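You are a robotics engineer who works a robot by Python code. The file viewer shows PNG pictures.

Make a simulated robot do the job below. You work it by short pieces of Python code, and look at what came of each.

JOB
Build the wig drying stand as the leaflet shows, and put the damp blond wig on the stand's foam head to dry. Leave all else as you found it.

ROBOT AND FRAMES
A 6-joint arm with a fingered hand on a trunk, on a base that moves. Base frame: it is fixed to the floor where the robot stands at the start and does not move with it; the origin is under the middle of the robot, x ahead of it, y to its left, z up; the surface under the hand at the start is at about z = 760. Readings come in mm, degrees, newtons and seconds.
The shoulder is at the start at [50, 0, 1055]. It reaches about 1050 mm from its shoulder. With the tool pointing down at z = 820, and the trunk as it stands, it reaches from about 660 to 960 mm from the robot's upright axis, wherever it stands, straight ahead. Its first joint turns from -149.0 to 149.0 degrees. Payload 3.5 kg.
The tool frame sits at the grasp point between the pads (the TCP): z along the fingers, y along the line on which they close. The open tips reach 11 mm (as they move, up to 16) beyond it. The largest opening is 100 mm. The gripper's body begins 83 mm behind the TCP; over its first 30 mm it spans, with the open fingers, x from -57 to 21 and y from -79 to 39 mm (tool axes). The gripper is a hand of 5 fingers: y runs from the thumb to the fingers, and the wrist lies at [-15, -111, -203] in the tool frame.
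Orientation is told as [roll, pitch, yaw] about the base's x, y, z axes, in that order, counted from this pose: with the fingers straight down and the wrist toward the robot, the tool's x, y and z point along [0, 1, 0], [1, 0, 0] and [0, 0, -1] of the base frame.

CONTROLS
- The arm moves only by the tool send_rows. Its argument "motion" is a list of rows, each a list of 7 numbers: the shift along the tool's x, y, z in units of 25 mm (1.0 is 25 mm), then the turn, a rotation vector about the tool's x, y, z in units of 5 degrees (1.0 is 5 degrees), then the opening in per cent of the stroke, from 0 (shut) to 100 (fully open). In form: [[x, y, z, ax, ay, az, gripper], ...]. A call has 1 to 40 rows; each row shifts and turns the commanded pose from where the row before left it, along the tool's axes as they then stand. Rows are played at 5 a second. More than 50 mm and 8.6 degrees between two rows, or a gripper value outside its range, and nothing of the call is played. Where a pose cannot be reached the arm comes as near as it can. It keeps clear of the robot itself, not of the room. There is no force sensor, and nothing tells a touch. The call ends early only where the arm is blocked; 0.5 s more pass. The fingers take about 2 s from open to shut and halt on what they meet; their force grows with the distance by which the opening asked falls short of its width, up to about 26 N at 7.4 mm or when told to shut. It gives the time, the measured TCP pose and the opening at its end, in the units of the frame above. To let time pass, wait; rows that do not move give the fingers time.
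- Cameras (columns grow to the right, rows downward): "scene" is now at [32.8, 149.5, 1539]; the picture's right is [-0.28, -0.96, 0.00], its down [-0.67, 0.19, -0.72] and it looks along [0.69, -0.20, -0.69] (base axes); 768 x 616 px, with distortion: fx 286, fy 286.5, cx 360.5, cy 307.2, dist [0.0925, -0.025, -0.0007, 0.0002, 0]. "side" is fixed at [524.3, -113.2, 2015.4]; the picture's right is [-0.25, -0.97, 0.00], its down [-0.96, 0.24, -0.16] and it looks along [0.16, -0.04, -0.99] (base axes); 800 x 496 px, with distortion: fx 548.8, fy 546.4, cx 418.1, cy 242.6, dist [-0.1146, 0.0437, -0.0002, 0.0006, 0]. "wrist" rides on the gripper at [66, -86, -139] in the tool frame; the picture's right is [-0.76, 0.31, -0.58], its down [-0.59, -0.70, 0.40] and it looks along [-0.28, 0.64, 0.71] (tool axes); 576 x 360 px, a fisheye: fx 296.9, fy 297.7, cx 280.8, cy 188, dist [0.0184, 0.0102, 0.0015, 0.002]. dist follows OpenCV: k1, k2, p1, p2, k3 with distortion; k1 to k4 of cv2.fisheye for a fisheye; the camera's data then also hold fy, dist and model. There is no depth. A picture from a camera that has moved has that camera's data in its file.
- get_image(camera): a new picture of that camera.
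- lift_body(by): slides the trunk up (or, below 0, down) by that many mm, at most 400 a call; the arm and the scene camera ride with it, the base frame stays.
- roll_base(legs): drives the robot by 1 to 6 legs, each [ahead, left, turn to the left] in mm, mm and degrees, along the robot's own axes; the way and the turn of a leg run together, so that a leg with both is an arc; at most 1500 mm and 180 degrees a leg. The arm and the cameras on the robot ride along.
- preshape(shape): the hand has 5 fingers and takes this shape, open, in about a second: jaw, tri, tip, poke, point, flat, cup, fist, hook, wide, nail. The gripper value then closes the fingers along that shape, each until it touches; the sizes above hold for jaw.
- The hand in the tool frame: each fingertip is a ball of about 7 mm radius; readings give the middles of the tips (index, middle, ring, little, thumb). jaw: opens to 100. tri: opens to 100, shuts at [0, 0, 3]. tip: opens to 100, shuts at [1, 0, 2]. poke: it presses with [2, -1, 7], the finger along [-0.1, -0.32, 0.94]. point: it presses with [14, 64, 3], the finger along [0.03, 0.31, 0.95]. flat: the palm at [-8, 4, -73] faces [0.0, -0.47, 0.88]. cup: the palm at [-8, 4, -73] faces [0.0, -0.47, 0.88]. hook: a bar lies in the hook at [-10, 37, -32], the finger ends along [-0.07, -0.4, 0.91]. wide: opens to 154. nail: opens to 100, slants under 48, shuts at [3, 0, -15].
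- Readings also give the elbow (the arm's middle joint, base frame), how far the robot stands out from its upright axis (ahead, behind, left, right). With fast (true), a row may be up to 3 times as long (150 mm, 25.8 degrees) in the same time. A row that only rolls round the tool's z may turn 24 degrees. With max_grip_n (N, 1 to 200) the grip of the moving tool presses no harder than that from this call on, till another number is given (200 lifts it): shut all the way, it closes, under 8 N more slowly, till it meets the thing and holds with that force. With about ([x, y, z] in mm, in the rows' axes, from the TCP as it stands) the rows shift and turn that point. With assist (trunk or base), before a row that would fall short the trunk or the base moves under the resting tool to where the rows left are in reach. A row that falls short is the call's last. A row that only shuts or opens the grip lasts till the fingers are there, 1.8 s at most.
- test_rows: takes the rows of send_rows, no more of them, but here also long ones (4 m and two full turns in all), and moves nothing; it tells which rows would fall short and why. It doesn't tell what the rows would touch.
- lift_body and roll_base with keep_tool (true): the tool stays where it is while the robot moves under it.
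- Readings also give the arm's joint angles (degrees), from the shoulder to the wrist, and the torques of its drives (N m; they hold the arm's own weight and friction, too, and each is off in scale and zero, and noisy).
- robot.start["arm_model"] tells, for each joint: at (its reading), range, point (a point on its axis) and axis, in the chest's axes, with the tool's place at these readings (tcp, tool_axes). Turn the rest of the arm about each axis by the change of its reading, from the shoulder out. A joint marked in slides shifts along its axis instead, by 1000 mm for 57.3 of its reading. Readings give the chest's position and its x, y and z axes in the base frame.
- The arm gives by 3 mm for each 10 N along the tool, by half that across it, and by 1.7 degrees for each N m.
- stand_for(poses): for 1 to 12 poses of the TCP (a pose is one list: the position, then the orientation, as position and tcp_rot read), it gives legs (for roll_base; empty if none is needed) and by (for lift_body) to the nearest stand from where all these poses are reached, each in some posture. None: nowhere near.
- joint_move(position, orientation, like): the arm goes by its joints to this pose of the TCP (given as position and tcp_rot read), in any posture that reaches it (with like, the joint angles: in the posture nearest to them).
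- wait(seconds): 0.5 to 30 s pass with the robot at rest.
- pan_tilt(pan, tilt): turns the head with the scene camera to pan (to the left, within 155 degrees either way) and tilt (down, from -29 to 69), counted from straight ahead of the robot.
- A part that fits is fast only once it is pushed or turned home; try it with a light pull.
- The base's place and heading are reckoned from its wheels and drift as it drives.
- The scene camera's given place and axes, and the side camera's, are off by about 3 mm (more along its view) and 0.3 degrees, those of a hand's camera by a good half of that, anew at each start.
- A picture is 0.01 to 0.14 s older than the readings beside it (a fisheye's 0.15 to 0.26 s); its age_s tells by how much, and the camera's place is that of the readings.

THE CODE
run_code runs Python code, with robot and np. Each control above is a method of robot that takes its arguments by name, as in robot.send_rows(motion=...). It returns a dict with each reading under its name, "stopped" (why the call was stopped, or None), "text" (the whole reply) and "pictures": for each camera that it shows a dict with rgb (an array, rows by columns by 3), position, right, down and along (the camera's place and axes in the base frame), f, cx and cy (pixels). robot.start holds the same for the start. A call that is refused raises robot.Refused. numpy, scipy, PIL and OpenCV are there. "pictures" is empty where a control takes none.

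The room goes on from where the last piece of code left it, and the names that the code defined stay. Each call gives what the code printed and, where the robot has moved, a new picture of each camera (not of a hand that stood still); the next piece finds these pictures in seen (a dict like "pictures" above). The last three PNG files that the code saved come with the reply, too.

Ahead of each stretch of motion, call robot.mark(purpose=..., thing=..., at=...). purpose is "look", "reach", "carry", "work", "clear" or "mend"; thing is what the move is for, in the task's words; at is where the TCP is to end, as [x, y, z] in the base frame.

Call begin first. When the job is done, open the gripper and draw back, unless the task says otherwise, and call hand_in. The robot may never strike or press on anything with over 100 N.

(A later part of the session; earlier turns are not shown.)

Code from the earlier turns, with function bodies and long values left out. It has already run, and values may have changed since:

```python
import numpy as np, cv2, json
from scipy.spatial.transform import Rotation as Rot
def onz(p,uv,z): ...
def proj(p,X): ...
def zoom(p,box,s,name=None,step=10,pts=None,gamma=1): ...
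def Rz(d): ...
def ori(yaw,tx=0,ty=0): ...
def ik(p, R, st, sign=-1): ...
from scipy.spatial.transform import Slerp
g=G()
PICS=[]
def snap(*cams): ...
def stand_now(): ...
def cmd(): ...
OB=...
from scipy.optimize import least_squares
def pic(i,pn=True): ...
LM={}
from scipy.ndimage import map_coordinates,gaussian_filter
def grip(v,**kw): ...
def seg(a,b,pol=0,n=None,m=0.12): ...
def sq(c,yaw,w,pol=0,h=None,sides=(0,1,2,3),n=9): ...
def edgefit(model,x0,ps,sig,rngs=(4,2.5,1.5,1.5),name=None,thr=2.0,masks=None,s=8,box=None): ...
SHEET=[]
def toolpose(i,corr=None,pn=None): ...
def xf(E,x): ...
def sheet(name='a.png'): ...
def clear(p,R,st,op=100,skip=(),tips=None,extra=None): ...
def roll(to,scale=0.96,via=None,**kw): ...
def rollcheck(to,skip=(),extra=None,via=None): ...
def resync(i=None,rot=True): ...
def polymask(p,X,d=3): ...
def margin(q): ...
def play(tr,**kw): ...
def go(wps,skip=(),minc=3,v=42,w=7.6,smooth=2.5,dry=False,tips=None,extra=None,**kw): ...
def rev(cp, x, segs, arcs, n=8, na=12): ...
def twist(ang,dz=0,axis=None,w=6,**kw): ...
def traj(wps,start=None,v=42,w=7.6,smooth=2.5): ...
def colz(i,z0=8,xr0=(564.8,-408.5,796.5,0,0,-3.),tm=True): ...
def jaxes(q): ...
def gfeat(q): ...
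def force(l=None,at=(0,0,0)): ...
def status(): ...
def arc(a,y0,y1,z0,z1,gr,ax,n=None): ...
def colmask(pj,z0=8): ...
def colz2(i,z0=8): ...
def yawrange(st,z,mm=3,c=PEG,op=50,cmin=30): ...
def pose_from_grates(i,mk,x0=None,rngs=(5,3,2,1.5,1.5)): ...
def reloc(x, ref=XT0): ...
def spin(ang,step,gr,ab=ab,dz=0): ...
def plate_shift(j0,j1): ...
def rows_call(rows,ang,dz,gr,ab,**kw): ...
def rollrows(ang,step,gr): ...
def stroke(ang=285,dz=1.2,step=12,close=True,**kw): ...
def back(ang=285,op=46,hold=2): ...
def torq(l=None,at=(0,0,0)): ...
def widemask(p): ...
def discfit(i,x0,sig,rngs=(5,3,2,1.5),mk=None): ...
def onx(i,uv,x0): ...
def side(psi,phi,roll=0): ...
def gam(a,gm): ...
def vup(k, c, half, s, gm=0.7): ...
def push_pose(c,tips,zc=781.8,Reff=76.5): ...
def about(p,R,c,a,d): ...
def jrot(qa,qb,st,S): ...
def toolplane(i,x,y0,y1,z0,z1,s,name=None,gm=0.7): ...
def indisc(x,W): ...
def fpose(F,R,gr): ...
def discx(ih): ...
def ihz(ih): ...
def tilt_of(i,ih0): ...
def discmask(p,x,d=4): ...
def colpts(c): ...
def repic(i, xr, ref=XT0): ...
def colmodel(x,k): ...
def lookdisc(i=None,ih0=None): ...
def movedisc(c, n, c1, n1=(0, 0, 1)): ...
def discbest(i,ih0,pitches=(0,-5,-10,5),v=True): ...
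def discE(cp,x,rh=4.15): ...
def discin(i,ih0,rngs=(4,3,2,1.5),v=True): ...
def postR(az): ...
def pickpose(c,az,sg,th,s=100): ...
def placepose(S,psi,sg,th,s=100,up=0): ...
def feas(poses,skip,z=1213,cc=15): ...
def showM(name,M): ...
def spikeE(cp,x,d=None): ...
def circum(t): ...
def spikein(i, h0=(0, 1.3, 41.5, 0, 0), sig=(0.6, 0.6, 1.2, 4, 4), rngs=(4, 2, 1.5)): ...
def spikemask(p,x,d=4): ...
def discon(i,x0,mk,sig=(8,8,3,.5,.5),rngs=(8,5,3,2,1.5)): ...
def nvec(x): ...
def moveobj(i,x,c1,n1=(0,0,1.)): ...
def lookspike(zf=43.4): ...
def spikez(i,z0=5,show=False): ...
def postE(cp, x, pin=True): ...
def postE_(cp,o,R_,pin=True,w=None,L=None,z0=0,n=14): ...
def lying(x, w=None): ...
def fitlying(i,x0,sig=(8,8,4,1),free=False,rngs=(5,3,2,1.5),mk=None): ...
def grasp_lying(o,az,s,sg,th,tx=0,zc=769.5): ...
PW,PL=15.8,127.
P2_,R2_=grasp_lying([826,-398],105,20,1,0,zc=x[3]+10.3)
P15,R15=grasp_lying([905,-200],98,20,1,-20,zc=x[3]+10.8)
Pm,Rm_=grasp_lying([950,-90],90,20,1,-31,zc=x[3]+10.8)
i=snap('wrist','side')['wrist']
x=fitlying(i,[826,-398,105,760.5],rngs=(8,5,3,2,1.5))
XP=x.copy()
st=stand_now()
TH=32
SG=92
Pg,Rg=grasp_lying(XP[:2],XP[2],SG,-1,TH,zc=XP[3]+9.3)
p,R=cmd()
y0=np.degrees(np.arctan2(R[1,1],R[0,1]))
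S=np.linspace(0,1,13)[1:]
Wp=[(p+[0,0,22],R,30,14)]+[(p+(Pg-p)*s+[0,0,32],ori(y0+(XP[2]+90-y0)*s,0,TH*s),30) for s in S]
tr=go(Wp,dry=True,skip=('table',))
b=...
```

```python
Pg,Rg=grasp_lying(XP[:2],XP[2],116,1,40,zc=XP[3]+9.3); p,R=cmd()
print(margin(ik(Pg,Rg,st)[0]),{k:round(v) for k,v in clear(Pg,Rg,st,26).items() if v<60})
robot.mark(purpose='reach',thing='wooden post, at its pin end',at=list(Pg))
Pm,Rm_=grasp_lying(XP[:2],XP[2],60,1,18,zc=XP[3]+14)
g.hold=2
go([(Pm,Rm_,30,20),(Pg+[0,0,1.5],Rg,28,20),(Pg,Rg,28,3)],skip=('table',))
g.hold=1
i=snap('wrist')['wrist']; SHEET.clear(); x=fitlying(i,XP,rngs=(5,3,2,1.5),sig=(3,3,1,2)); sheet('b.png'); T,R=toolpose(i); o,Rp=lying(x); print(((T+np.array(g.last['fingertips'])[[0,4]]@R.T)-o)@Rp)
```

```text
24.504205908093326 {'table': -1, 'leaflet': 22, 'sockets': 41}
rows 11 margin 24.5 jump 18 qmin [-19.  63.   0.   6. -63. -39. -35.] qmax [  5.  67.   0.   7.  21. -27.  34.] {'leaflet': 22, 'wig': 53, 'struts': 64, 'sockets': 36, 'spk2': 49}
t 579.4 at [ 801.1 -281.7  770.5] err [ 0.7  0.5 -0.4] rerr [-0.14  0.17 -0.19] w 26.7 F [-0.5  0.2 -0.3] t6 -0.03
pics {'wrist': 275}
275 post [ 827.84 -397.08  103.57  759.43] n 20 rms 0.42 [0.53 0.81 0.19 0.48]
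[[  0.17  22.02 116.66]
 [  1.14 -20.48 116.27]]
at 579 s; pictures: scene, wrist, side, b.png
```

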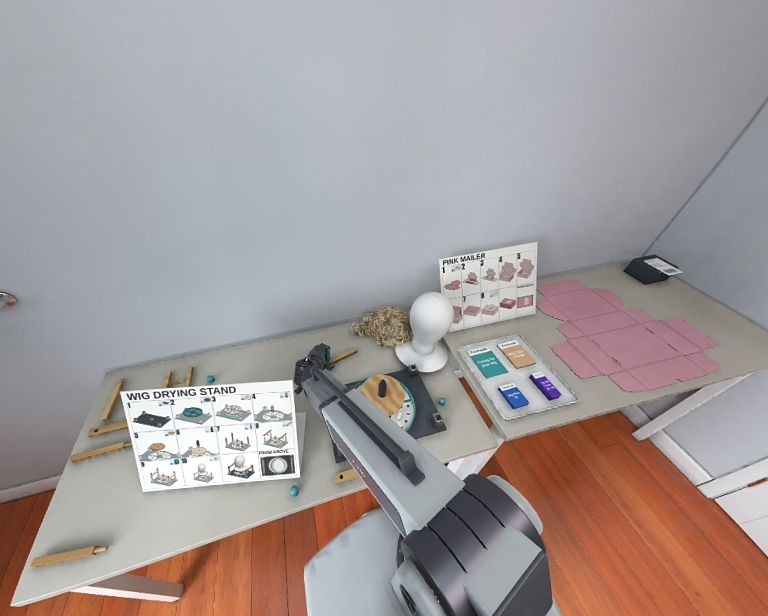

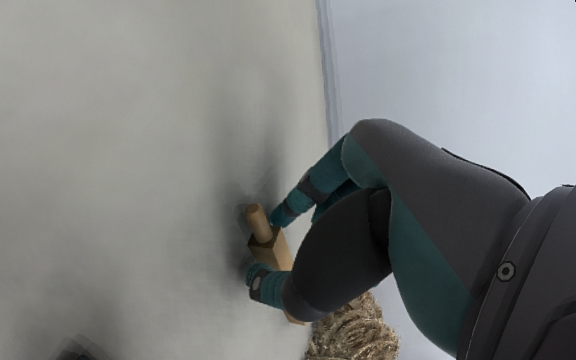

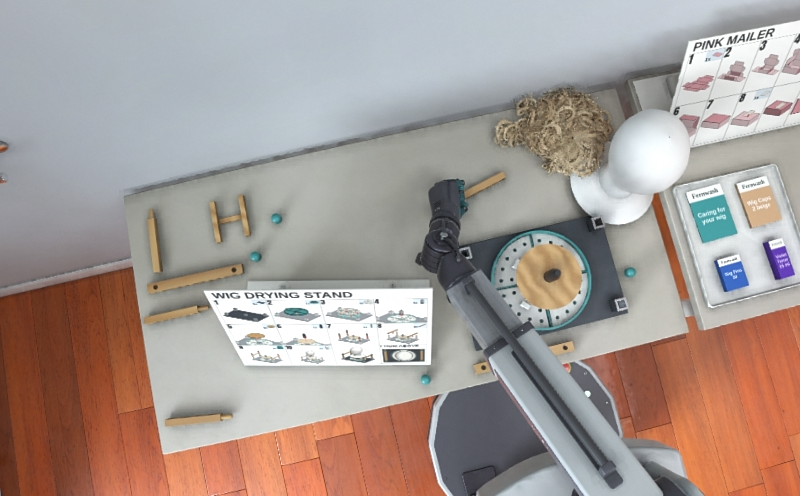

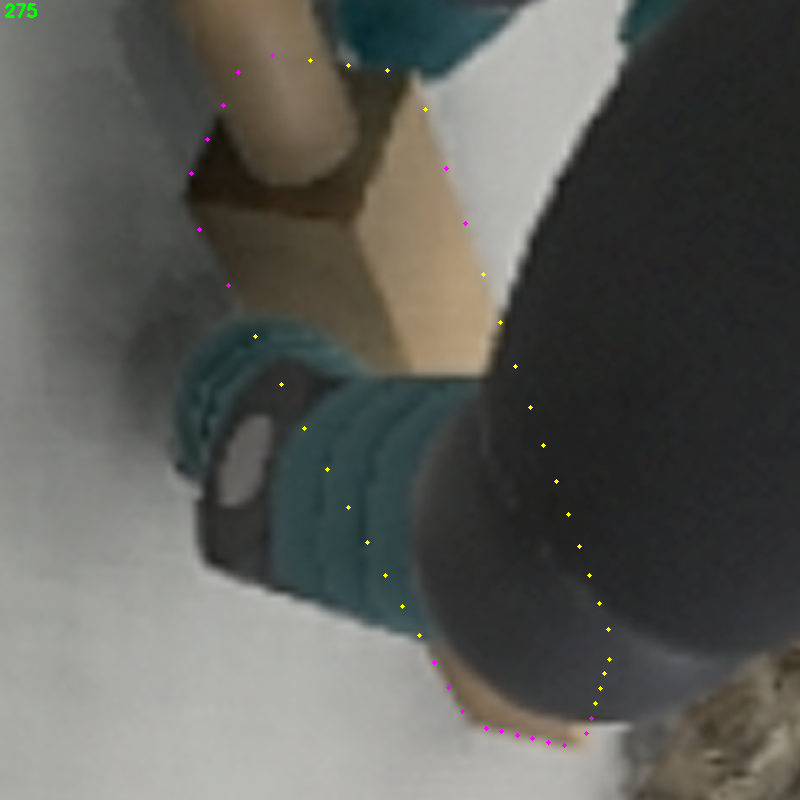

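```python
XP=x.copy(); p,R=cmd(); g.hold=0
go([(p+R@np.array([0,-0.7,0])+[0,0,0.3],R,24,3)],skip=('table',),smooth=.5); g.hold=1
grip(0,max_grip_n=17)
i=snap('wrist')['wrist']; T,Rm=toolpose(i); o,Rp=lying(XP); g.ihp=(Rm.T@(o-T),Rm.T@Rp); print(g.ihp)
def postx(ih): return np.array([np.r_[ih[0]+ih[1][:,2]*s,9.] for s in (5,25,45,65,85,145)])
def tool_post(ih,foot,psi):
    # tool pose that holds the post upright, foot at foot, with the post's side faces square to heading psi (the way the fingers point)
    zt=ih[1].T@np.array([0,0,1.]); k=np.argmax(np.abs(zt[:2])); a=psi-(0 if k==0 else 90)+(0 if zt[k]>0 else 180); R_=Rz(a+1e-9)@ih[1].T
    return np.array(foot,float)-R_@ih[0],R_
SB2=np.array([-10,-361.]); stB=[*SB2,-.4,1213]; EXP=postx(g.ihp)
for up in (-41,0,25):
    b=tool_post(g.ihp,LM['BR']+[0,0,up],-1); q=ik(*b,stB)[0]; print(up,b[0].round(0),q.round(0),round(margin(q)),{k:round(v) for k,v in clear(*b,stB,16,extra=EXP).items() if v<60})
Pt,Rt=tool_post(g.ihp,[690,-440,880],-1); d=np.r_[np.array(st[:2])-SB2,0]
q=ik(Pt+d*0.6,Rt,st)[0]; print(Pt,q.round(0),margin(q),{k:round(v) for k,v in clear(Pt+d*0.6,Rt,st,16,extra=EXP).items() if v<80})
zoom(pic(i),(220,170,340,345),5,'a.png',10,gamma=0.7)
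```

```text
rows 1 margin 24.4 jump 0 qmin [-19.  62.   0.   7. -63. -39.  34.] qmax [-19.  62.   0.   7. -63. -39.  34.] {'leaflet': 21, 'struts': 64, 'sockets': 40}
t 580.1 at [ 800.5 -281.3  772.2] err [0.8 1.1 1. ] rerr [-0.14  0.17 -0.19] w 24.3 F [ 0.1  0.  -0.5] t6 -0.02
t 581.6 at [ 800.6 -281.3  771.9] err [0.9 1.1 0.7] rerr [-0.14  0.17 -0.19] w 10.4 F [ 0.3 -0.2 -1. ] t6 -0.06
  tips [[0.5, 13.1, 2.5], [-7.5, -14.2, -38.9], [-22.7, -18.4, -46.8], [-31.2, -16.3, -55.9], [-1.2, -13.1, 2.8]]
pics {'wrist': 276}
(array([-88.06,  -0.82,  80.12]), array([[-0.64, -0.  ,  0.76],
       [-0.  ,  1.  ,  0.  ],
       [-0.76, -0.  , -0.64]]))
-41 [ 654. -565.  894.] [ 11.  67.   0.   1. -69. -31. 148.] 7 {'table': 11, 'head': 14, 'sockets': -28, 'spk2': 51}
0 [ 654. -565.  935.] [ 11.  71.   0.   0. -62. -33. 140.] 2 {'table': 52, 'head': 22, 'sockets': -4}
25 [ 654. -565.  960.] [ 11.  74.   0.  -0. -58. -34. 136.] 0 {'head': 43, 'sockets': 21}
[ 685.42 -440.67  998.97] [ -5.  78.   0.  -2. -60. -49. 142.] -11.0785293272186 {}
at 582 s; pictures: scene, wrist, side, a.png
```

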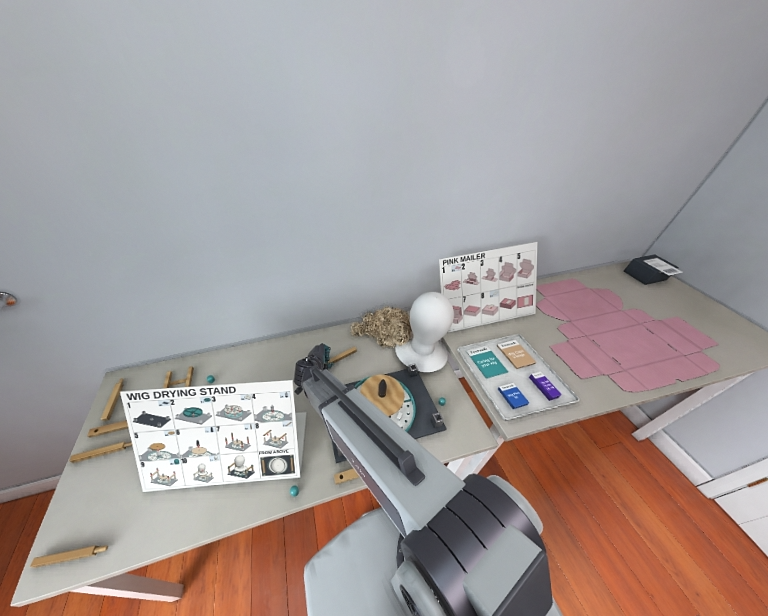

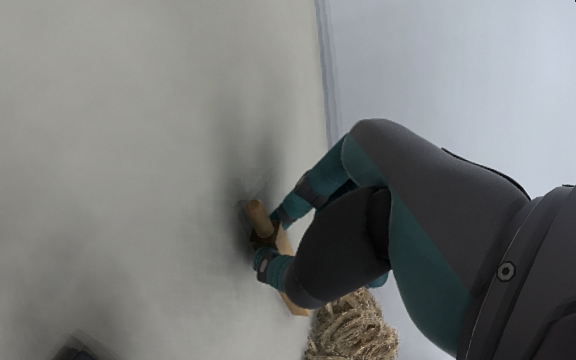

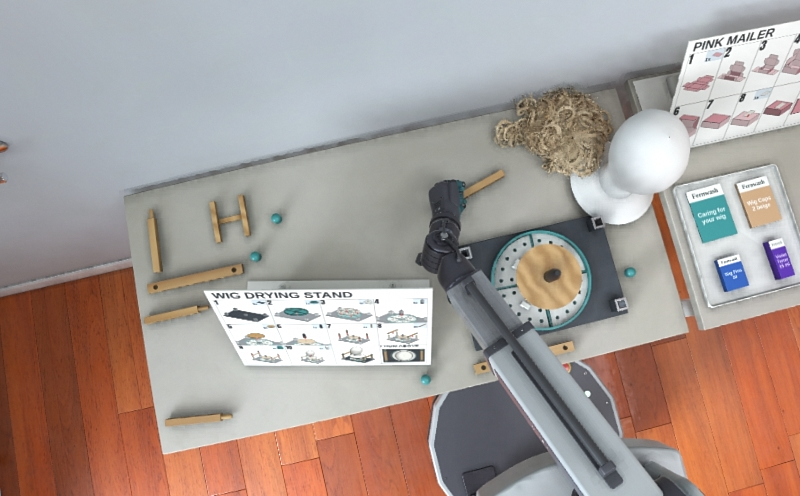

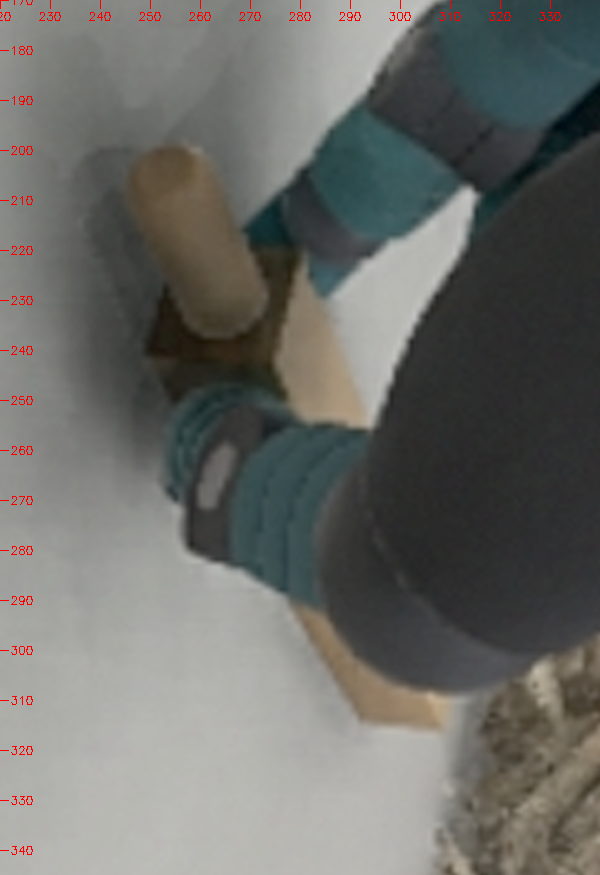

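```python
SB2=np.array([-45,-150.]); stB=[*SB2,-.4,1213]
for up in (-41,25):
    b=tool_post(g.ihp,LM['BR']+[0,0,up],-1); q=ik(*b,stB)[0]; print(up,q.round(0),round(margin(q)),{k:round(v) for k,v in clear(*b,stB,16,extra=EXP).items() if v<60})
Pt,Rt=tool_post(g.ihp,[808,-465,885],-1); p,R=cmd()
Rh=Slerp([0,1],Rot.from_matrix([R,Rt]))(0.25).as_matrix()
Wp=[(p+[0,-3,25],R,0,16),(p+[2,-35,115],Rh,0),(Pt,Rt,0)]
tr=go(Wp,dry=True,extra=EXP); print([round(margin(ik(t[0],t[1],st)[0])) for t in tr],[round(clear(t[0],t[1],st,16,extra=EXP)['table']) for t in tr])
robot.mark(purpose='carry',thing='wooden post, into the rear right socket',at=list(tool_post(g.ihp,LM['BR']+[0,0,-41],-1)[0]))
go(Wp,extra=EXP,minc=-3)
assert rollcheck(SB2,extra=EXP)>15
r=roll(SB2,scale=1.0)
Pt,Rt=tool_post(g.ihp,LM['BR']+[-6,14,42],-1); Pm=tool_post(g.ihp,[672,-420,892],-1)[0]
g.hold=2; go([(Pm,Rt,0),(Pt,Rt,0,30)],extra=EXP); g.hold=1
ids=snap('wrist','side'); zoom(pic(ids['wrist']),(220,170,380,360),5,'a.png',10,gamma=0.8)
```

```text
-41 [ 31.  71.   0.   7. -44. -17. 113.] 33 {'table': 11, 'head': 14, 'sockets': -28, 'spk2': 51}
25 [ 31.  77.   0.   6. -33. -22. 101.] 36 {'head': 43, 'sockets': 21}
rows 23 margin 3.2 jump 7 qmin [-19.  63.   0.   1. -64. -47.  33.] qmax [ -1.  79.   0.   7. -57. -39. 138.] {'table': 0, 'leaflet': 24, 'wig': 53, 'struts': 65, 'sockets': 43}
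[25, 26, 27, 28, 28, 24, 21, 18, 16, 14, 12, 10, 9, 7, 6, 5, 5, 4, 4, 4, 4, 4, 4] [0, 9, 23, 36, 48, 60, 70, 76, 77, 77, 78, 79, 80, 82, 85, 89, 94, 99, 106, 114, 119, 120, 120]
rows 23 margin 3.2 jump 7 qmin [-19.  63.   0.   1. -64. -47.  33.] qmax [ -1.  79.   0.   7. -57. -39. 138.] {'table': 0, 'leaflet': 24, 'wig': 53, 'struts': 65, 'sockets': 43}
t 586.6 at [ 804.9 -465.4 1005.2] err [1.5 0.3 1.2] rerr [-0.35  0.11 -0.28] w 20.1 F [-0.4  0.2 -0.1] t6 0.02
roll clear {'leaflet': 36, 'wig': 82, 'struts': 75, 'sockets': 65, 'column': 86}
stand 11 [ -49.4 -151.2   -0.2 1213.8] None
t 589.0 at [ 645.9 -255.7 1005.1] err [0. 0. 0.] rerr [0. 0. 0.] w 9.9 F [ 0.5 -0.2 -0.7] t6 0.03
rows 13 margin 4.0 jump 5 qmin [ -0.  78.   0.   1. -57. -47. 102.] qmax [ 30.  81.   0.   5. -33. -24. 137.] {'leaflet': 44, 'head': 64, 'sockets': 38, 'column': 35, 'spk2': 66}
t 591.7 at [ 651.5 -550.   975.9] err [ 3.3  0.9 -1.1] rerr [-0.25  0.2   0.02] w 9.9 F [ 2.3 -1.4 -1.7] t6 0.1
pics {'wrist': 277, 'side': 278}
at 592 s; pictures: scene, wrist, side, a.png
```

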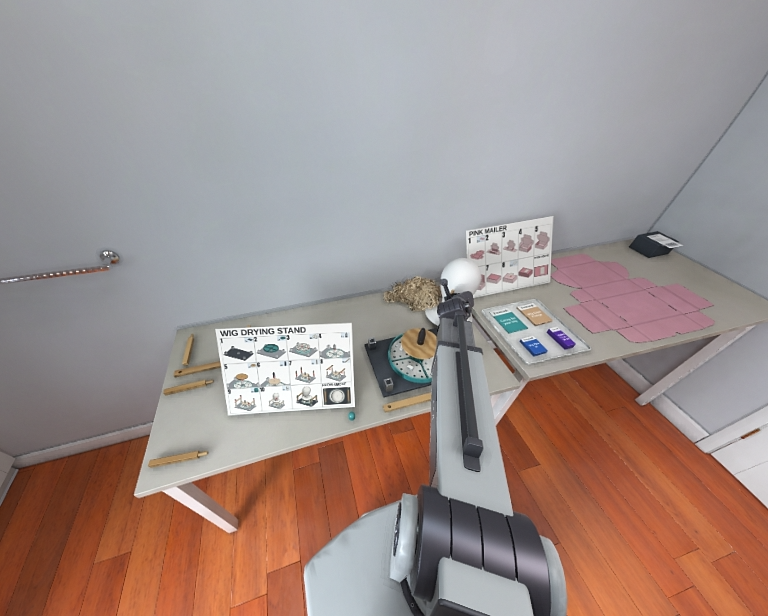

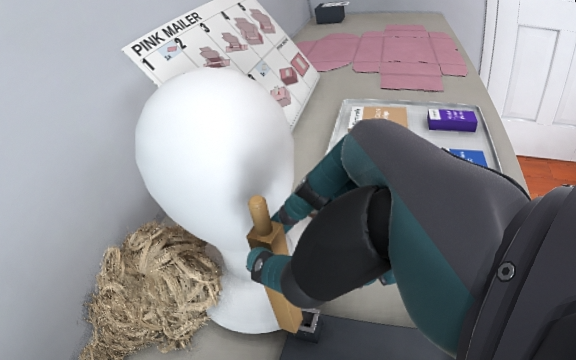

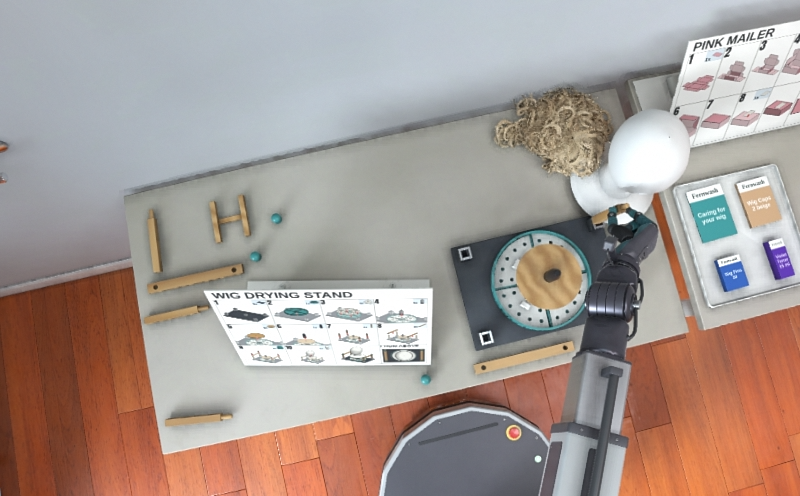

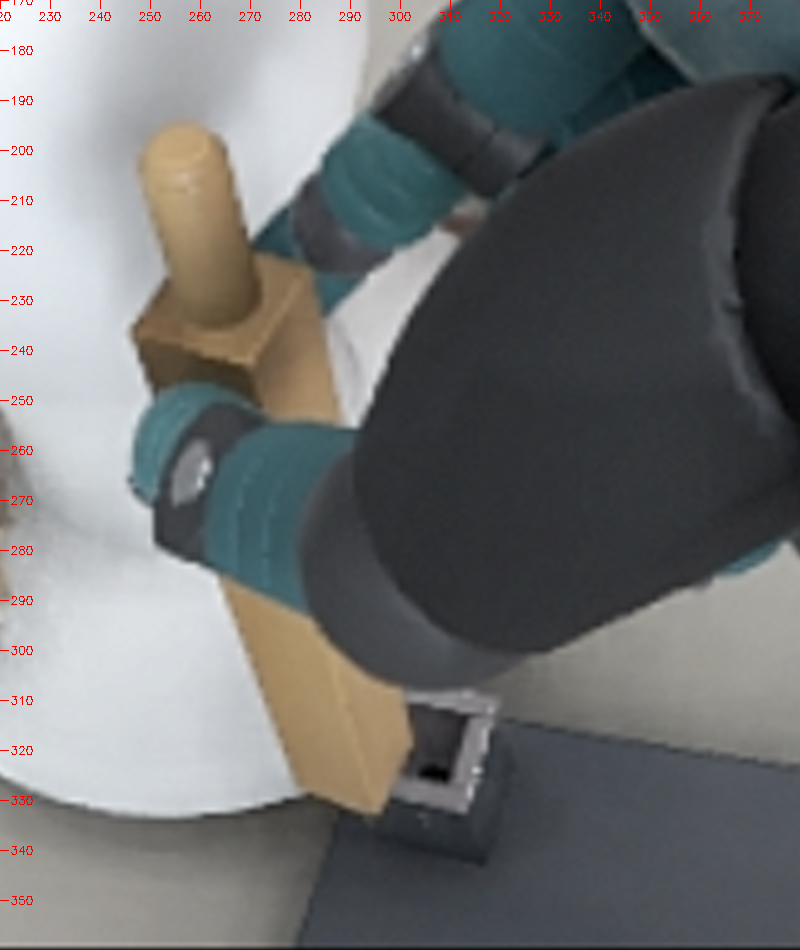

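```python
def tipmask(p,d=0):
    m=np.zeros(p['rgb'].shape[:2],np.uint8)
    cv2.fillPoly(m,[np.array([(244,252),(250,245),(264,244),(276,251),(290,252),(297,230),(330,195),(338,150),(352,115),(400,114),(576,170),(576,360),(430,360),(392,290),(328,304),(314,311),(298,309),(284,297),(262,288),(248,282),(243,266)],np.int32)],1); return m
def postfull(cp,o,R_,z0=2.,zmin=None):
    h=PW/2; v=R_.T@(np.array(cp)-o); vis={(1,0):v[0]>h,(-1,0):v[0]<-h,(0,1):v[1]>h,(0,-1):v[1]<-h}; top=v[2]>PL; E=[]; za=z0 if zmin is None else zmin
    for a in (1,-1):
        for b in (1,-1):
            if vis[a,0] or vis[0,b]: E.append(seg((a*h,b*h,za),(a*h,b*h,PL),0,24,m=.03))
    for (a,b),s in vis.items():
        e0,e1=np.array([a*h-b*h,b*h+a*h]),np.array([a*h+b*h,b*h-a*h])
        if s and zmin is None: E.append(seg((*e0,z0),(*e1,z0),0,8,m=.15))
        if s: E.append(seg((*e0,PL),(*e1,PL),0,6,m=.15))
    E.append(rev(v,[0,0,0,0,0],[(PL+4,PR,PL+PH-3,PR,0)],[],n=6)); return np.vstack(E)
PR,PH=4.7,22.
def applyd(o,R_,x,s=110):
    # small change x about the point s up the post
    Q=Rot.from_rotvec(np.radians(x[3:6])).as_matrix(); c=o+R_[:,2]*s; R2=R_@Q; return c+R_@x[:3]-R2[:,2]*s,R2
def fitpost(i,ih,sig=(3,3,3,6,6,8),rngs=(6,4,2.5,1.5),zmin=None,mk=None,v=True):
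    pp=pic(i); T,R=toolpose(i); o,R_=T+R@ih[0],R@ih[1]; E0=postfull(pp['position'],o,R_,zmin=zmin)
    def model(x,k):
        o2,R2=applyd(o,R_,x); return np.c_[E0[:,:3]@R2.T+o2,E0[:,3:6]@R2.T,E0[:,6]]
    x=edgefit(model,np.zeros(6),[pp],sig,rngs=rngs,box=800,masks=[tipmask(pp) if mk is None else mk],thr=1.5); o2,R2=applyd(o,R_,x); h=(R.T@(o2-T),R.T@R2)
    if v: print(i,'post foot',o2.round(2),'lean',np.degrees(R2[:2,2]).round(2),'yaw %.1f'%((np.degrees(np.arctan2(R2[1,0],R2[0,0]))+45)%90-45),'n',g.fit['n'],'rms %.2f'%g.fit['rms'],'d',x.round(1),'sd',g.fit['sd'].round(2),'tips in post',((np.array(PICS[i]['tips'])[[0,4]]-h[0])@h[1]).round(1).tolist())
    return o2,R2,h
def pnp_post(i,ih,pts):
    pp=pic(i); T,R=toolpose(i); o,R_=T+R@ih[0],R@ih[1]
    def f(x):
        o2,R2=applyd(o,R_,x); return np.r_[np.concatenate([proj(pp,o2+R2@np.array(X,float))-u for X,u in pts]),x[:3]*.3,x[3:]*.03]
    s=least_squares(f,np.zeros(6)); print('pnp',s.x.round(1),np.abs(s.fun[:-6]).max().round(1)); o2,R2=applyd(o,R_,s.x); return (R.T@(o2-T),R.T@R2)
i=277; pp=pic(i); T,R=toolpose(i); o,R_=T+R@g.ihp[0],R@g.ihp[1]
for a in (1,-1):
    for b in (1,-1): print(a,b,proj(pp,o+R_@[a*8,b*8,127]).round(0),proj(pp,o+R_@[a*8,b*8,2]).round(0))
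```

```text
1 1 [278. 222.] [308. 306.]
1 -1 [269. 244.] [303. 322.]
-1 1 [253. 219.] [292. 303.]
-1 -1 [243. 240.] [286. 318.]
at 592 s; pictures: none, as the robot has not moved
```

```python
h=pnp_post(277,g.ihp,[((-8,-8,127),(246.6,237)),((8,-8,127),(270.6,243)),((8,8,127),(282,223.6)),((-8,-8,2),(279.6,328.4)),((8,-8,2),(295.2,333)),((8,8,2),(302.4,319))])
SHEET.clear(); o,Rp,h=fitpost(277,h,rngs=(3,2,1.5),sig=(2,2,2,4,4,6))
def postmask(p,o,R_,d=2): return polymask(p,np.array([o+R_@[a*PW/2,b*PW/2,z] for a in (1,-1) for b in (1,-1) for z in (0,PL)]),d)
WO,WI=26.6,16.8
def sockE(cp,x):
    c=np.array(x[:3]); R_=Rz(x[3]+1e-9); v=R_.T@(np.array(cp)-c); h=WO/2; E=[sq((0,0,0),0,WO,0,n=8),sq((0,0,0),0,WI,0,n=7)]
    vis={(1,0):v[0]>h,(-1,0):v[0]<-h,(0,1):v[1]>h,(0,-1):v[1]<-h}
    for a in (1,-1):
        for b in (1,-1):
            if vis[a,0]!=vis[0,b]: E.append(seg((a*h,b*h,-40),(a*h,b*h,0),0,6))
    return xf(np.vstack(E),np.r_[c,0,0,x[3]])
def fitsock(i,x0,mk,sig=(6,6,1,1.5),rngs=(4,2.5,1.5,1.5)):
    pp=pic(i); x=edgefit(lambda x,k:sockE(pp['position'],x),x0,[pp],sig,rngs=rngs,box=800,masks=[mk],thr=2); print(i,'socket',x.round(2),'n',g.fit['n'],'rms %.2f'%g.fit['rms'],g.fit['sd'].round(2)); return x
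c0=onz(pp,np.array([313.6,332.6]),816); print(c0,LM['BR'])
xs_=fitsock(277,np.r_[c0[:2]+[13.3,-13.3],816,-1],tipmask(pp)|postmask(pp,o,Rp),rngs=(2.5,1.5,1.5)); sheet('b.png')
```

```text
pnp [ 0.5  0.3 -1.8 -6.3  1.5 -4.7] 0.6
277 post foot [ 658.07 -537.96  857.6 ] lean [-1.81 -5.47] yaw -7.5 n 71 rms 0.30 d [ 1.  -1.3  1.8  0.5  0.2 -1.7] sd [0.46 0.61 0.93 0.17 0.12 0.8 ] tips in post [[-0.9, 13.5, 119.2], [0.9, -12.3, 117.3]]
[ 644.47 -546.34  816.  ] [ 658.7  -564.25  816.02]
277 socket [ 657.93 -559.85  816.11   -0.39] n 32 rms 0.37 [0.24 0.37 0.98 1.  ]
at 592 s; pictures: b.png
```

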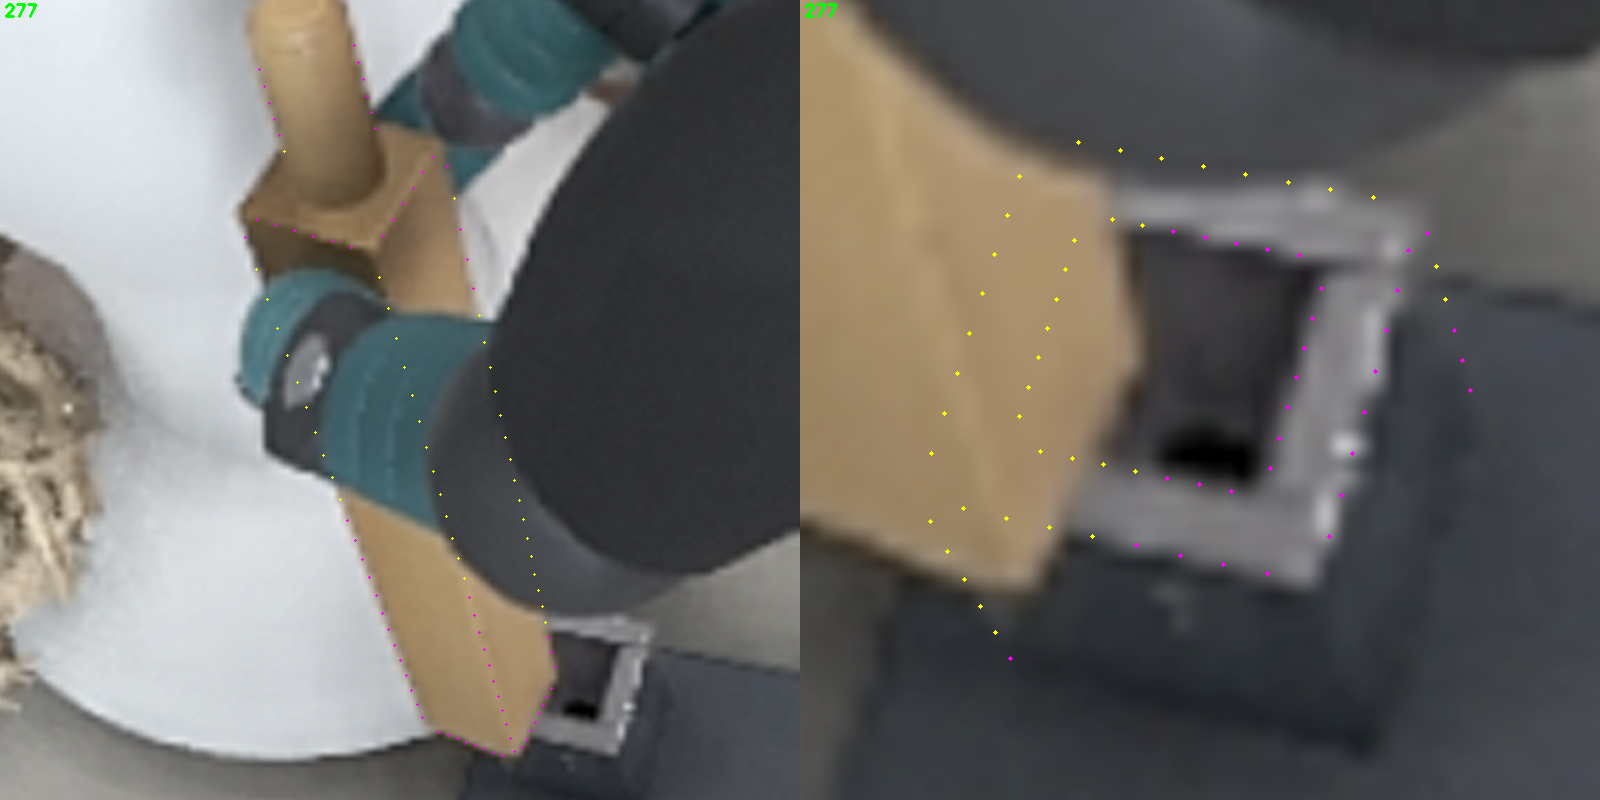

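```python
def movepost(i,o,R_,foot,yaw):
    p,R=cmd(); T,Rm=toolpose(i); a=np.degrees(np.arctan2(R_[1,0],R_[0,0])); a=yaw+90*np.round((a-yaw)/90); Q=Rz(a+1e-9)@R_.T; v=o-T
    return p+(np.array(foot)-o)+v-Q@v,Q@R
def lookpost(n,zmin=None,sig=(2,2,2,4,4,6),rngs=(5,3,2,1.5),srng=(4,2.5,1.5,1.5)):
    i=snap('wrist')['wrist']; SHEET.clear(); o,Rp,h=fitpost(i,g.ihp,rngs=rngs,sig=sig,zmin=zmin); g.ihp=h; pp=pic(i)
    xs=fitsock(i,g.xs,tipmask(pp)|postmask(pp,o,Rp,1),rngs=srng,sig=(3,3,1,1)); sheet('b.png'); print('foot - socket',(o-xs[:3]).round(2)); g.i=i; return o,Rp,xs
g.ihp=h; g.xs=np.r_[xs_[:2],816,-0.8]
p1,R1=movepost(277,o,Rp,xs_[:3]+[0,0,9],-0.8); print(margin(ik(p1,R1,stand_now())[0]))
EXP=postx(g.ihp); g.hold=2
go([(p1+[0,3,10],R1,0,12),(p1,R1,0,8)],extra=EXP,w=4,minc=-1)
o,Rp,xs_=lookpost('BR')
```

```text
36.02643398525694
rows 9 margin 31.7 jump 3 qmin [ 30.  75.   0.   5. -34. -23.  92.] qmax [ 32.  78.   0.   6. -32. -15. 101.] {'table': 62, 'head': 34, 'tray': 64, 'sockets': 6}
t 593.6 at [ 652.2 -561.5  944.7] err [ 0.4  0.3 -0.6] rerr [ 0.35 -0.01  0.1 ] w 10.0 F [ 4.8 -2.7 -3. ] t6 0.06
pics {'wrist': 279}
279 post foot [ 649.75 -553.6   836.25] lean [-0.31  0.78] yaw 2.8 n 59 rms 0.51 d [ 5.9 -8.3 10.5  1.4  0.1  3.5] sd [1.16 1.4  2.31 0.35 0.3  0.96] tips in post [[-5.5, 22.1, 108.1], [-4.6, -3.8, 105.3]]
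279 socket [ 655.87 -560.95  815.78   -0.72] n 28 rms 0.30 [0.27 0.32 0.96 0.6 ]
foot - socket [-6.11  7.34 20.47]
at 594 s; pictures: scene, wrist, side, b.png
```

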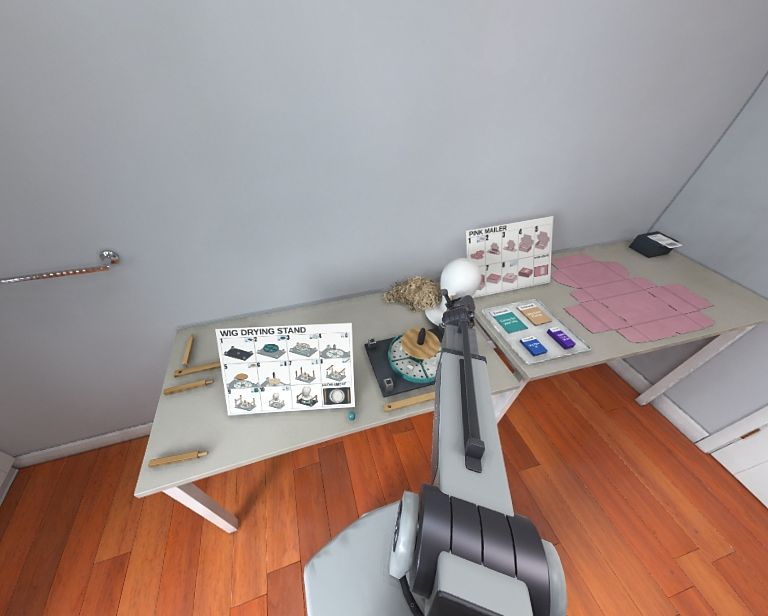

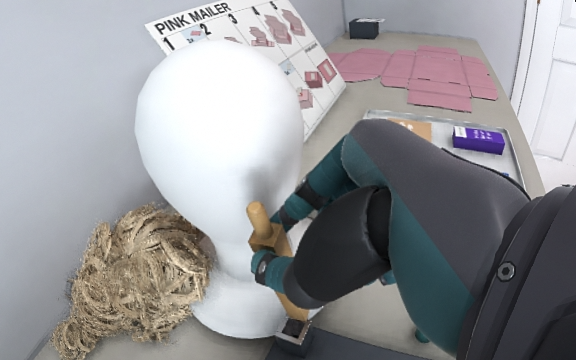

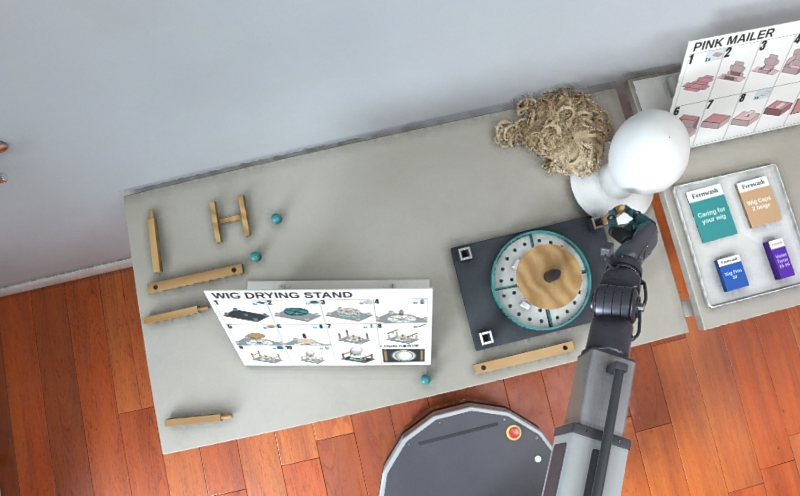

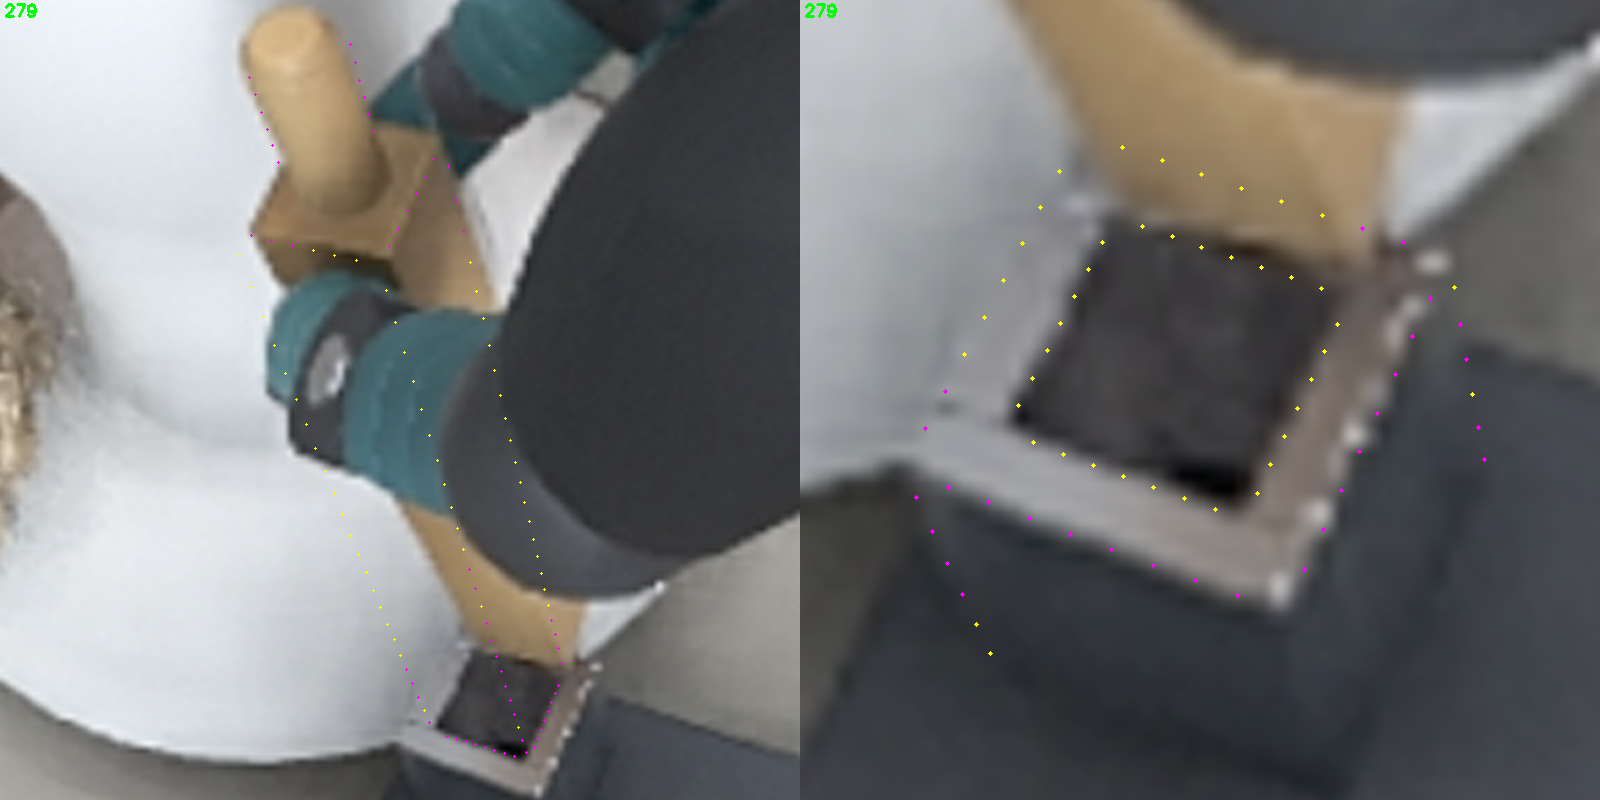

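```python
def woodmask(rgb):
    a=gaussian_filter(rgb.astype(float),(0.6,0.6,0)); s=(a[...,0]-a[...,2])/(a.sum(2)/3+12); return np.clip((s-0.22)/0.2,0,1)*(a[...,0]>a[...,1])
def postsil(pp,o,R_,sh,s=4,zmin=0):
    m=np.zeros(sh,np.uint8); t=np.radians(np.arange(0,360,30))
    for X in (np.array([[a*PW/2,b*PW/2,z] for a in (1,-1) for b in (1,-1) for z in (max(1.5,zmin),PL)]),np.array([[PR*np.cos(u),PR*np.sin(u),z] for u in t for z in (PL,PL+PH-.5)])):
        cv2.fillConvexPoly(m,cv2.convexHull(np.round(proj(pp,o+X@R_.T)*16).astype(np.int32)),1,8,4)
    return m
def coarsepost(i,ih,mk=None,amp=(9,9),zmin=0):
    pp=pic(i); T,R=toolpose(i); o,R_=T+R@ih[0],R@ih[1]; Wm=woodmask(pp['rgb'])-0.5; Wm[(tipmask(pp) if mk is None else mk)>0]=0
    s=float((np.array([0,0,3.])-ih[0])@ih[1][:,2]); best=(-1e9,None); x=np.zeros(6)
    def sc(x): return (postsil(pp,*applyd(o,R_,x,s),Wm.shape,zmin=zmin)*Wm).sum()-0.5*(x[:3]**2).sum()-.02*(x[3:]**2).sum()
    for a in np.arange(-amp[0],amp[0]+.1,1.5):
        for b in np.arange(-amp[1],amp[1]+.1,1.5):
            y=np.array([0,0,0,a,b,0]); v=sc(y)
            if v>best[0]: best=(v,y)
    v,x=best
    for stp in (1,1,.5,.5):
        for k in range(6):
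            for sg in (1,-1):
                while True:
                    y=x.copy(); y[k]+=sg*stp*(2 if k==5 else 1 if k<3 else .7); w=sc(y)
                    if w>v: v,x=w,y
                    else: break
    o2,R2=applyd(o,R_,x,s); print('coarse',x.round(1),round(v)); return (R.T@(o2-T),R.T@R2)
def lookpost(i=None,zmin=None,mk=None,amp=(9,9),sock=True):
    i=snap('wrist')['wrist'] if i is None else i; SHEET.clear(); pp=pic(i); mk=tipmask(pp) if mk is None else mk(pp)
    h=coarsepost(i,g.ih0,mk,amp,zmin or 0); o,Rp,h=fitpost(i,h,rngs=(2,1.5,1.5),sig=(.8,.8,.8,2,2,4),zmin=zmin,mk=mk); g.ihp=h; xs=g.xs
    if sock: xs=fitsock(i,g.xs,mk|postmask(pp,o,Rp,1),rngs=(4,2.5,1.5,1.5),sig=(3,3,1,1))
    sheet('b.png'); print('foot - socket',(o-xs[:3]).round(2)); g.i=i; return o,Rp,xs
T,Rm=toolpose(276); o_,Rp_=lying(XP); g.ih0=(Rm.T@(o_-T),Rm.T@Rp_)
o,Rp,xs_=lookpost(279)
p,R=cmd(); play([(p,R,0)]*3,max_grip_n=9); o,Rp,xs_=lookpost()
```

```text
coarse [ 2.   1.  -1.   1.6  0.   4. ] 628
279 post foot [ 653.04 -574.25  826.19] lean [0.77 6.34] yaw 4.4 n 54 rms 0.44 d [ 0.1 -0.4  0.8 -0.5  0.2 -5.3] sd [0.31 0.45 0.82 0.14 0.11 0.83] tips in post [[-0.1, 12.8, 117.8], [0.0, -13.2, 117.4]]
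279 socket [ 655.92 -560.92  816.38   -0.68] n 51 rms 0.28 [0.28 0.32 0.97 0.59]
foot - socket [ -2.87 -13.33   9.81]
t 594.7 at [ 652.3 -561.5  944.9] err [ 0.5  0.3 -0.4] rerr [ 0.35 -0.01  0.1 ] w 11.2 F [ 0.4 -0.1 -0.5] t6 0.05
pics {'wrist': 280}
coarse [2.  1.  0.  0.1 0.7 1. ] 678
280 post foot [ 653.62 -571.41  826.72] lean [0.61 4.92] yaw 4.8 n 61 rms 0.33 d [-0.  -0.3  0.4 -0.4 -0.1 -1.9] sd [0.27 0.37 0.66 0.11 0.09 0.59] tips in post [[-1.4, 13.7, 117.7], [0.0, -13.3, 116.5]]
280 socket [ 656.06 -561.02  816.05   -0.99] n 52 rms 0.30 [0.26 0.3  0.88 0.6 ]
foot - socket [ -2.44 -10.39  10.66]
at 595 s; pictures: scene, wrist, side, b.png
```

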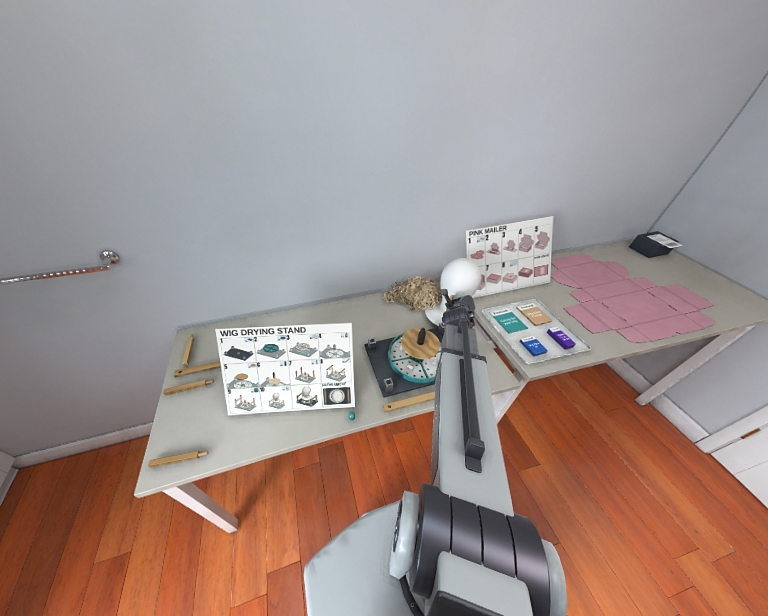

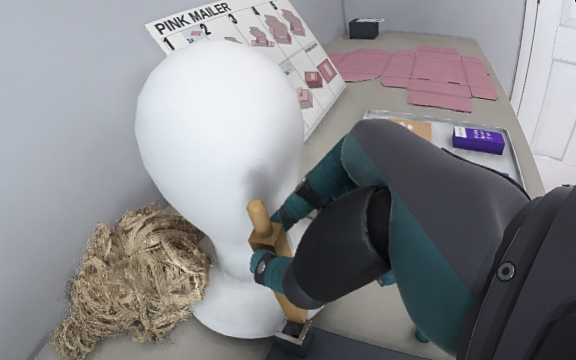

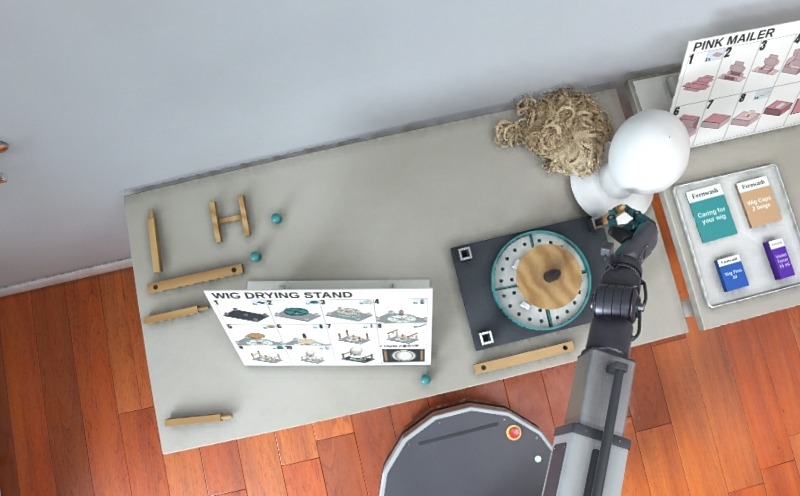

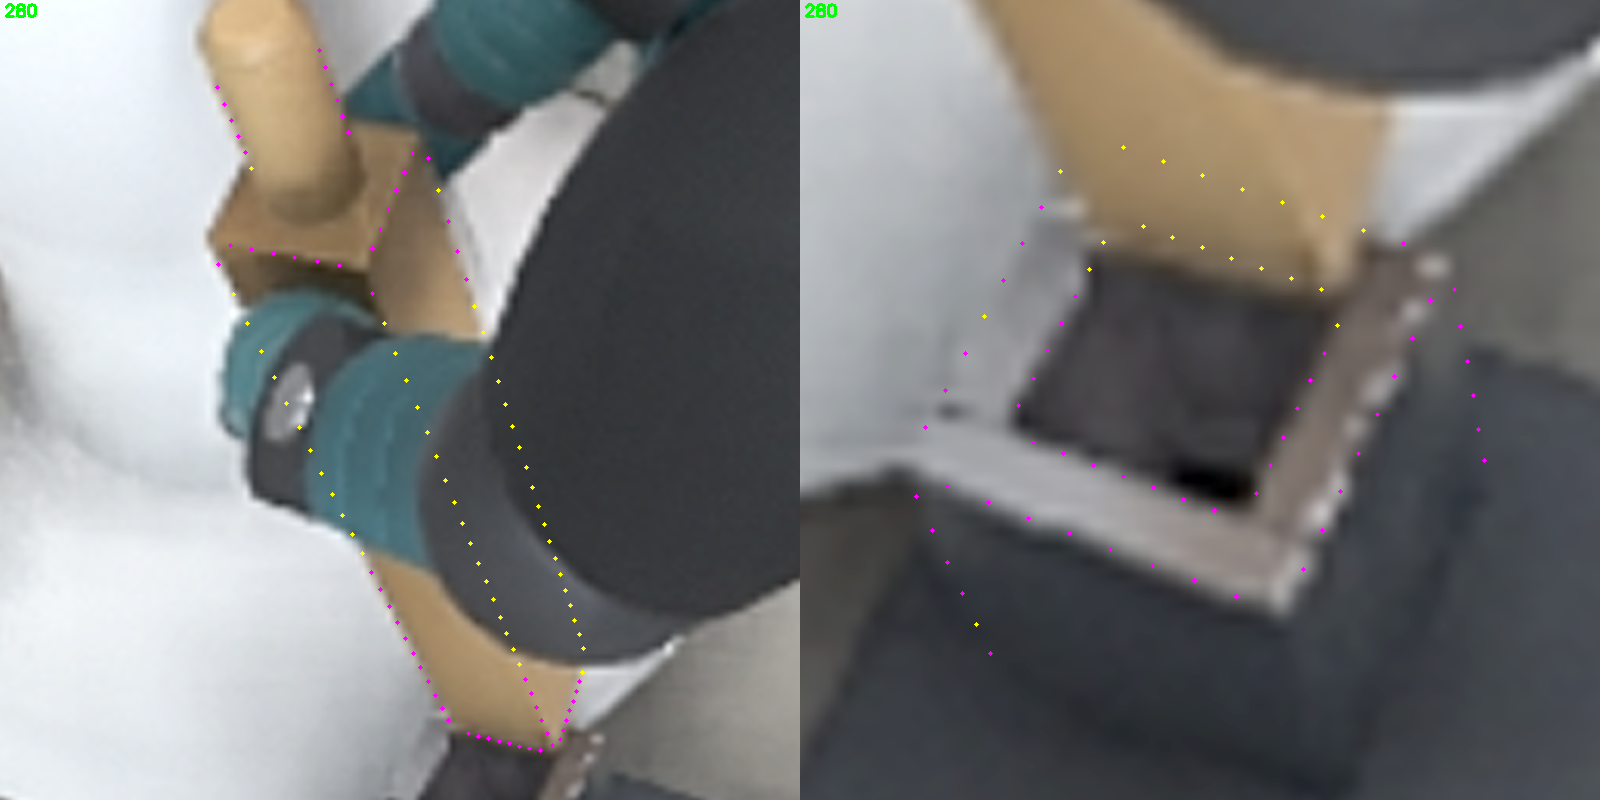

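```python
g.xs=np.r_[xs_[:2],816,-0.8]; g.ih0=g.ihp
p1,R1=movepost(g.i,o,Rp,xs_[:3]+[0,0,4.5],-0.8); EXP=postx(g.ihp)
go([(p1+[0,0,3],R1,0,8),(p1,R1,0,4)],extra=EXP,w=3,minc=-5,smooth=1.5)
o,Rp,xs_=lookpost(amp=(6,6))
```

```text
rows 7 margin 36.2 jump 4 qmin [ 31.  75.   0.   6. -36. -20.  94.] qmax [ 32.  75.   0.   6. -33. -16. 104.] {'table': 56, 'head': 29, 'tray': 63, 'sockets': 1}
t 596.2 at [ 654.1 -560.6  939.2] err [ 1.1  0.7 -0.3] rerr [0.21 0.07 0.14] w 11.2 F [ 1.5 -0.7 -1.3] t6 0.03
pics {'wrist': 281}
coarse [0.  1.  1.  1.8 0.4 3. ] 674
281 post foot [ 657.3  -563.61  822.16] lean [-0.17  0.77] yaw 0.1 n 60 rms 0.37 d [-0.2  0.3  0.5 -1.2 -0.1 -2.2] sd [0.27 0.38 0.7  0.12 0.09 0.66] tips in post [[-1.0, 12.2, 116.0], [0.1, -14.8, 115.1]]
281 socket [ 657.68 -562.84  815.92   -0.41] n 39 rms 0.27 [0.24 0.29 0.92 0.68]
foot - socket [-0.38 -0.77  6.25]
at 596 s; pictures: scene, wrist, side, b.png
```

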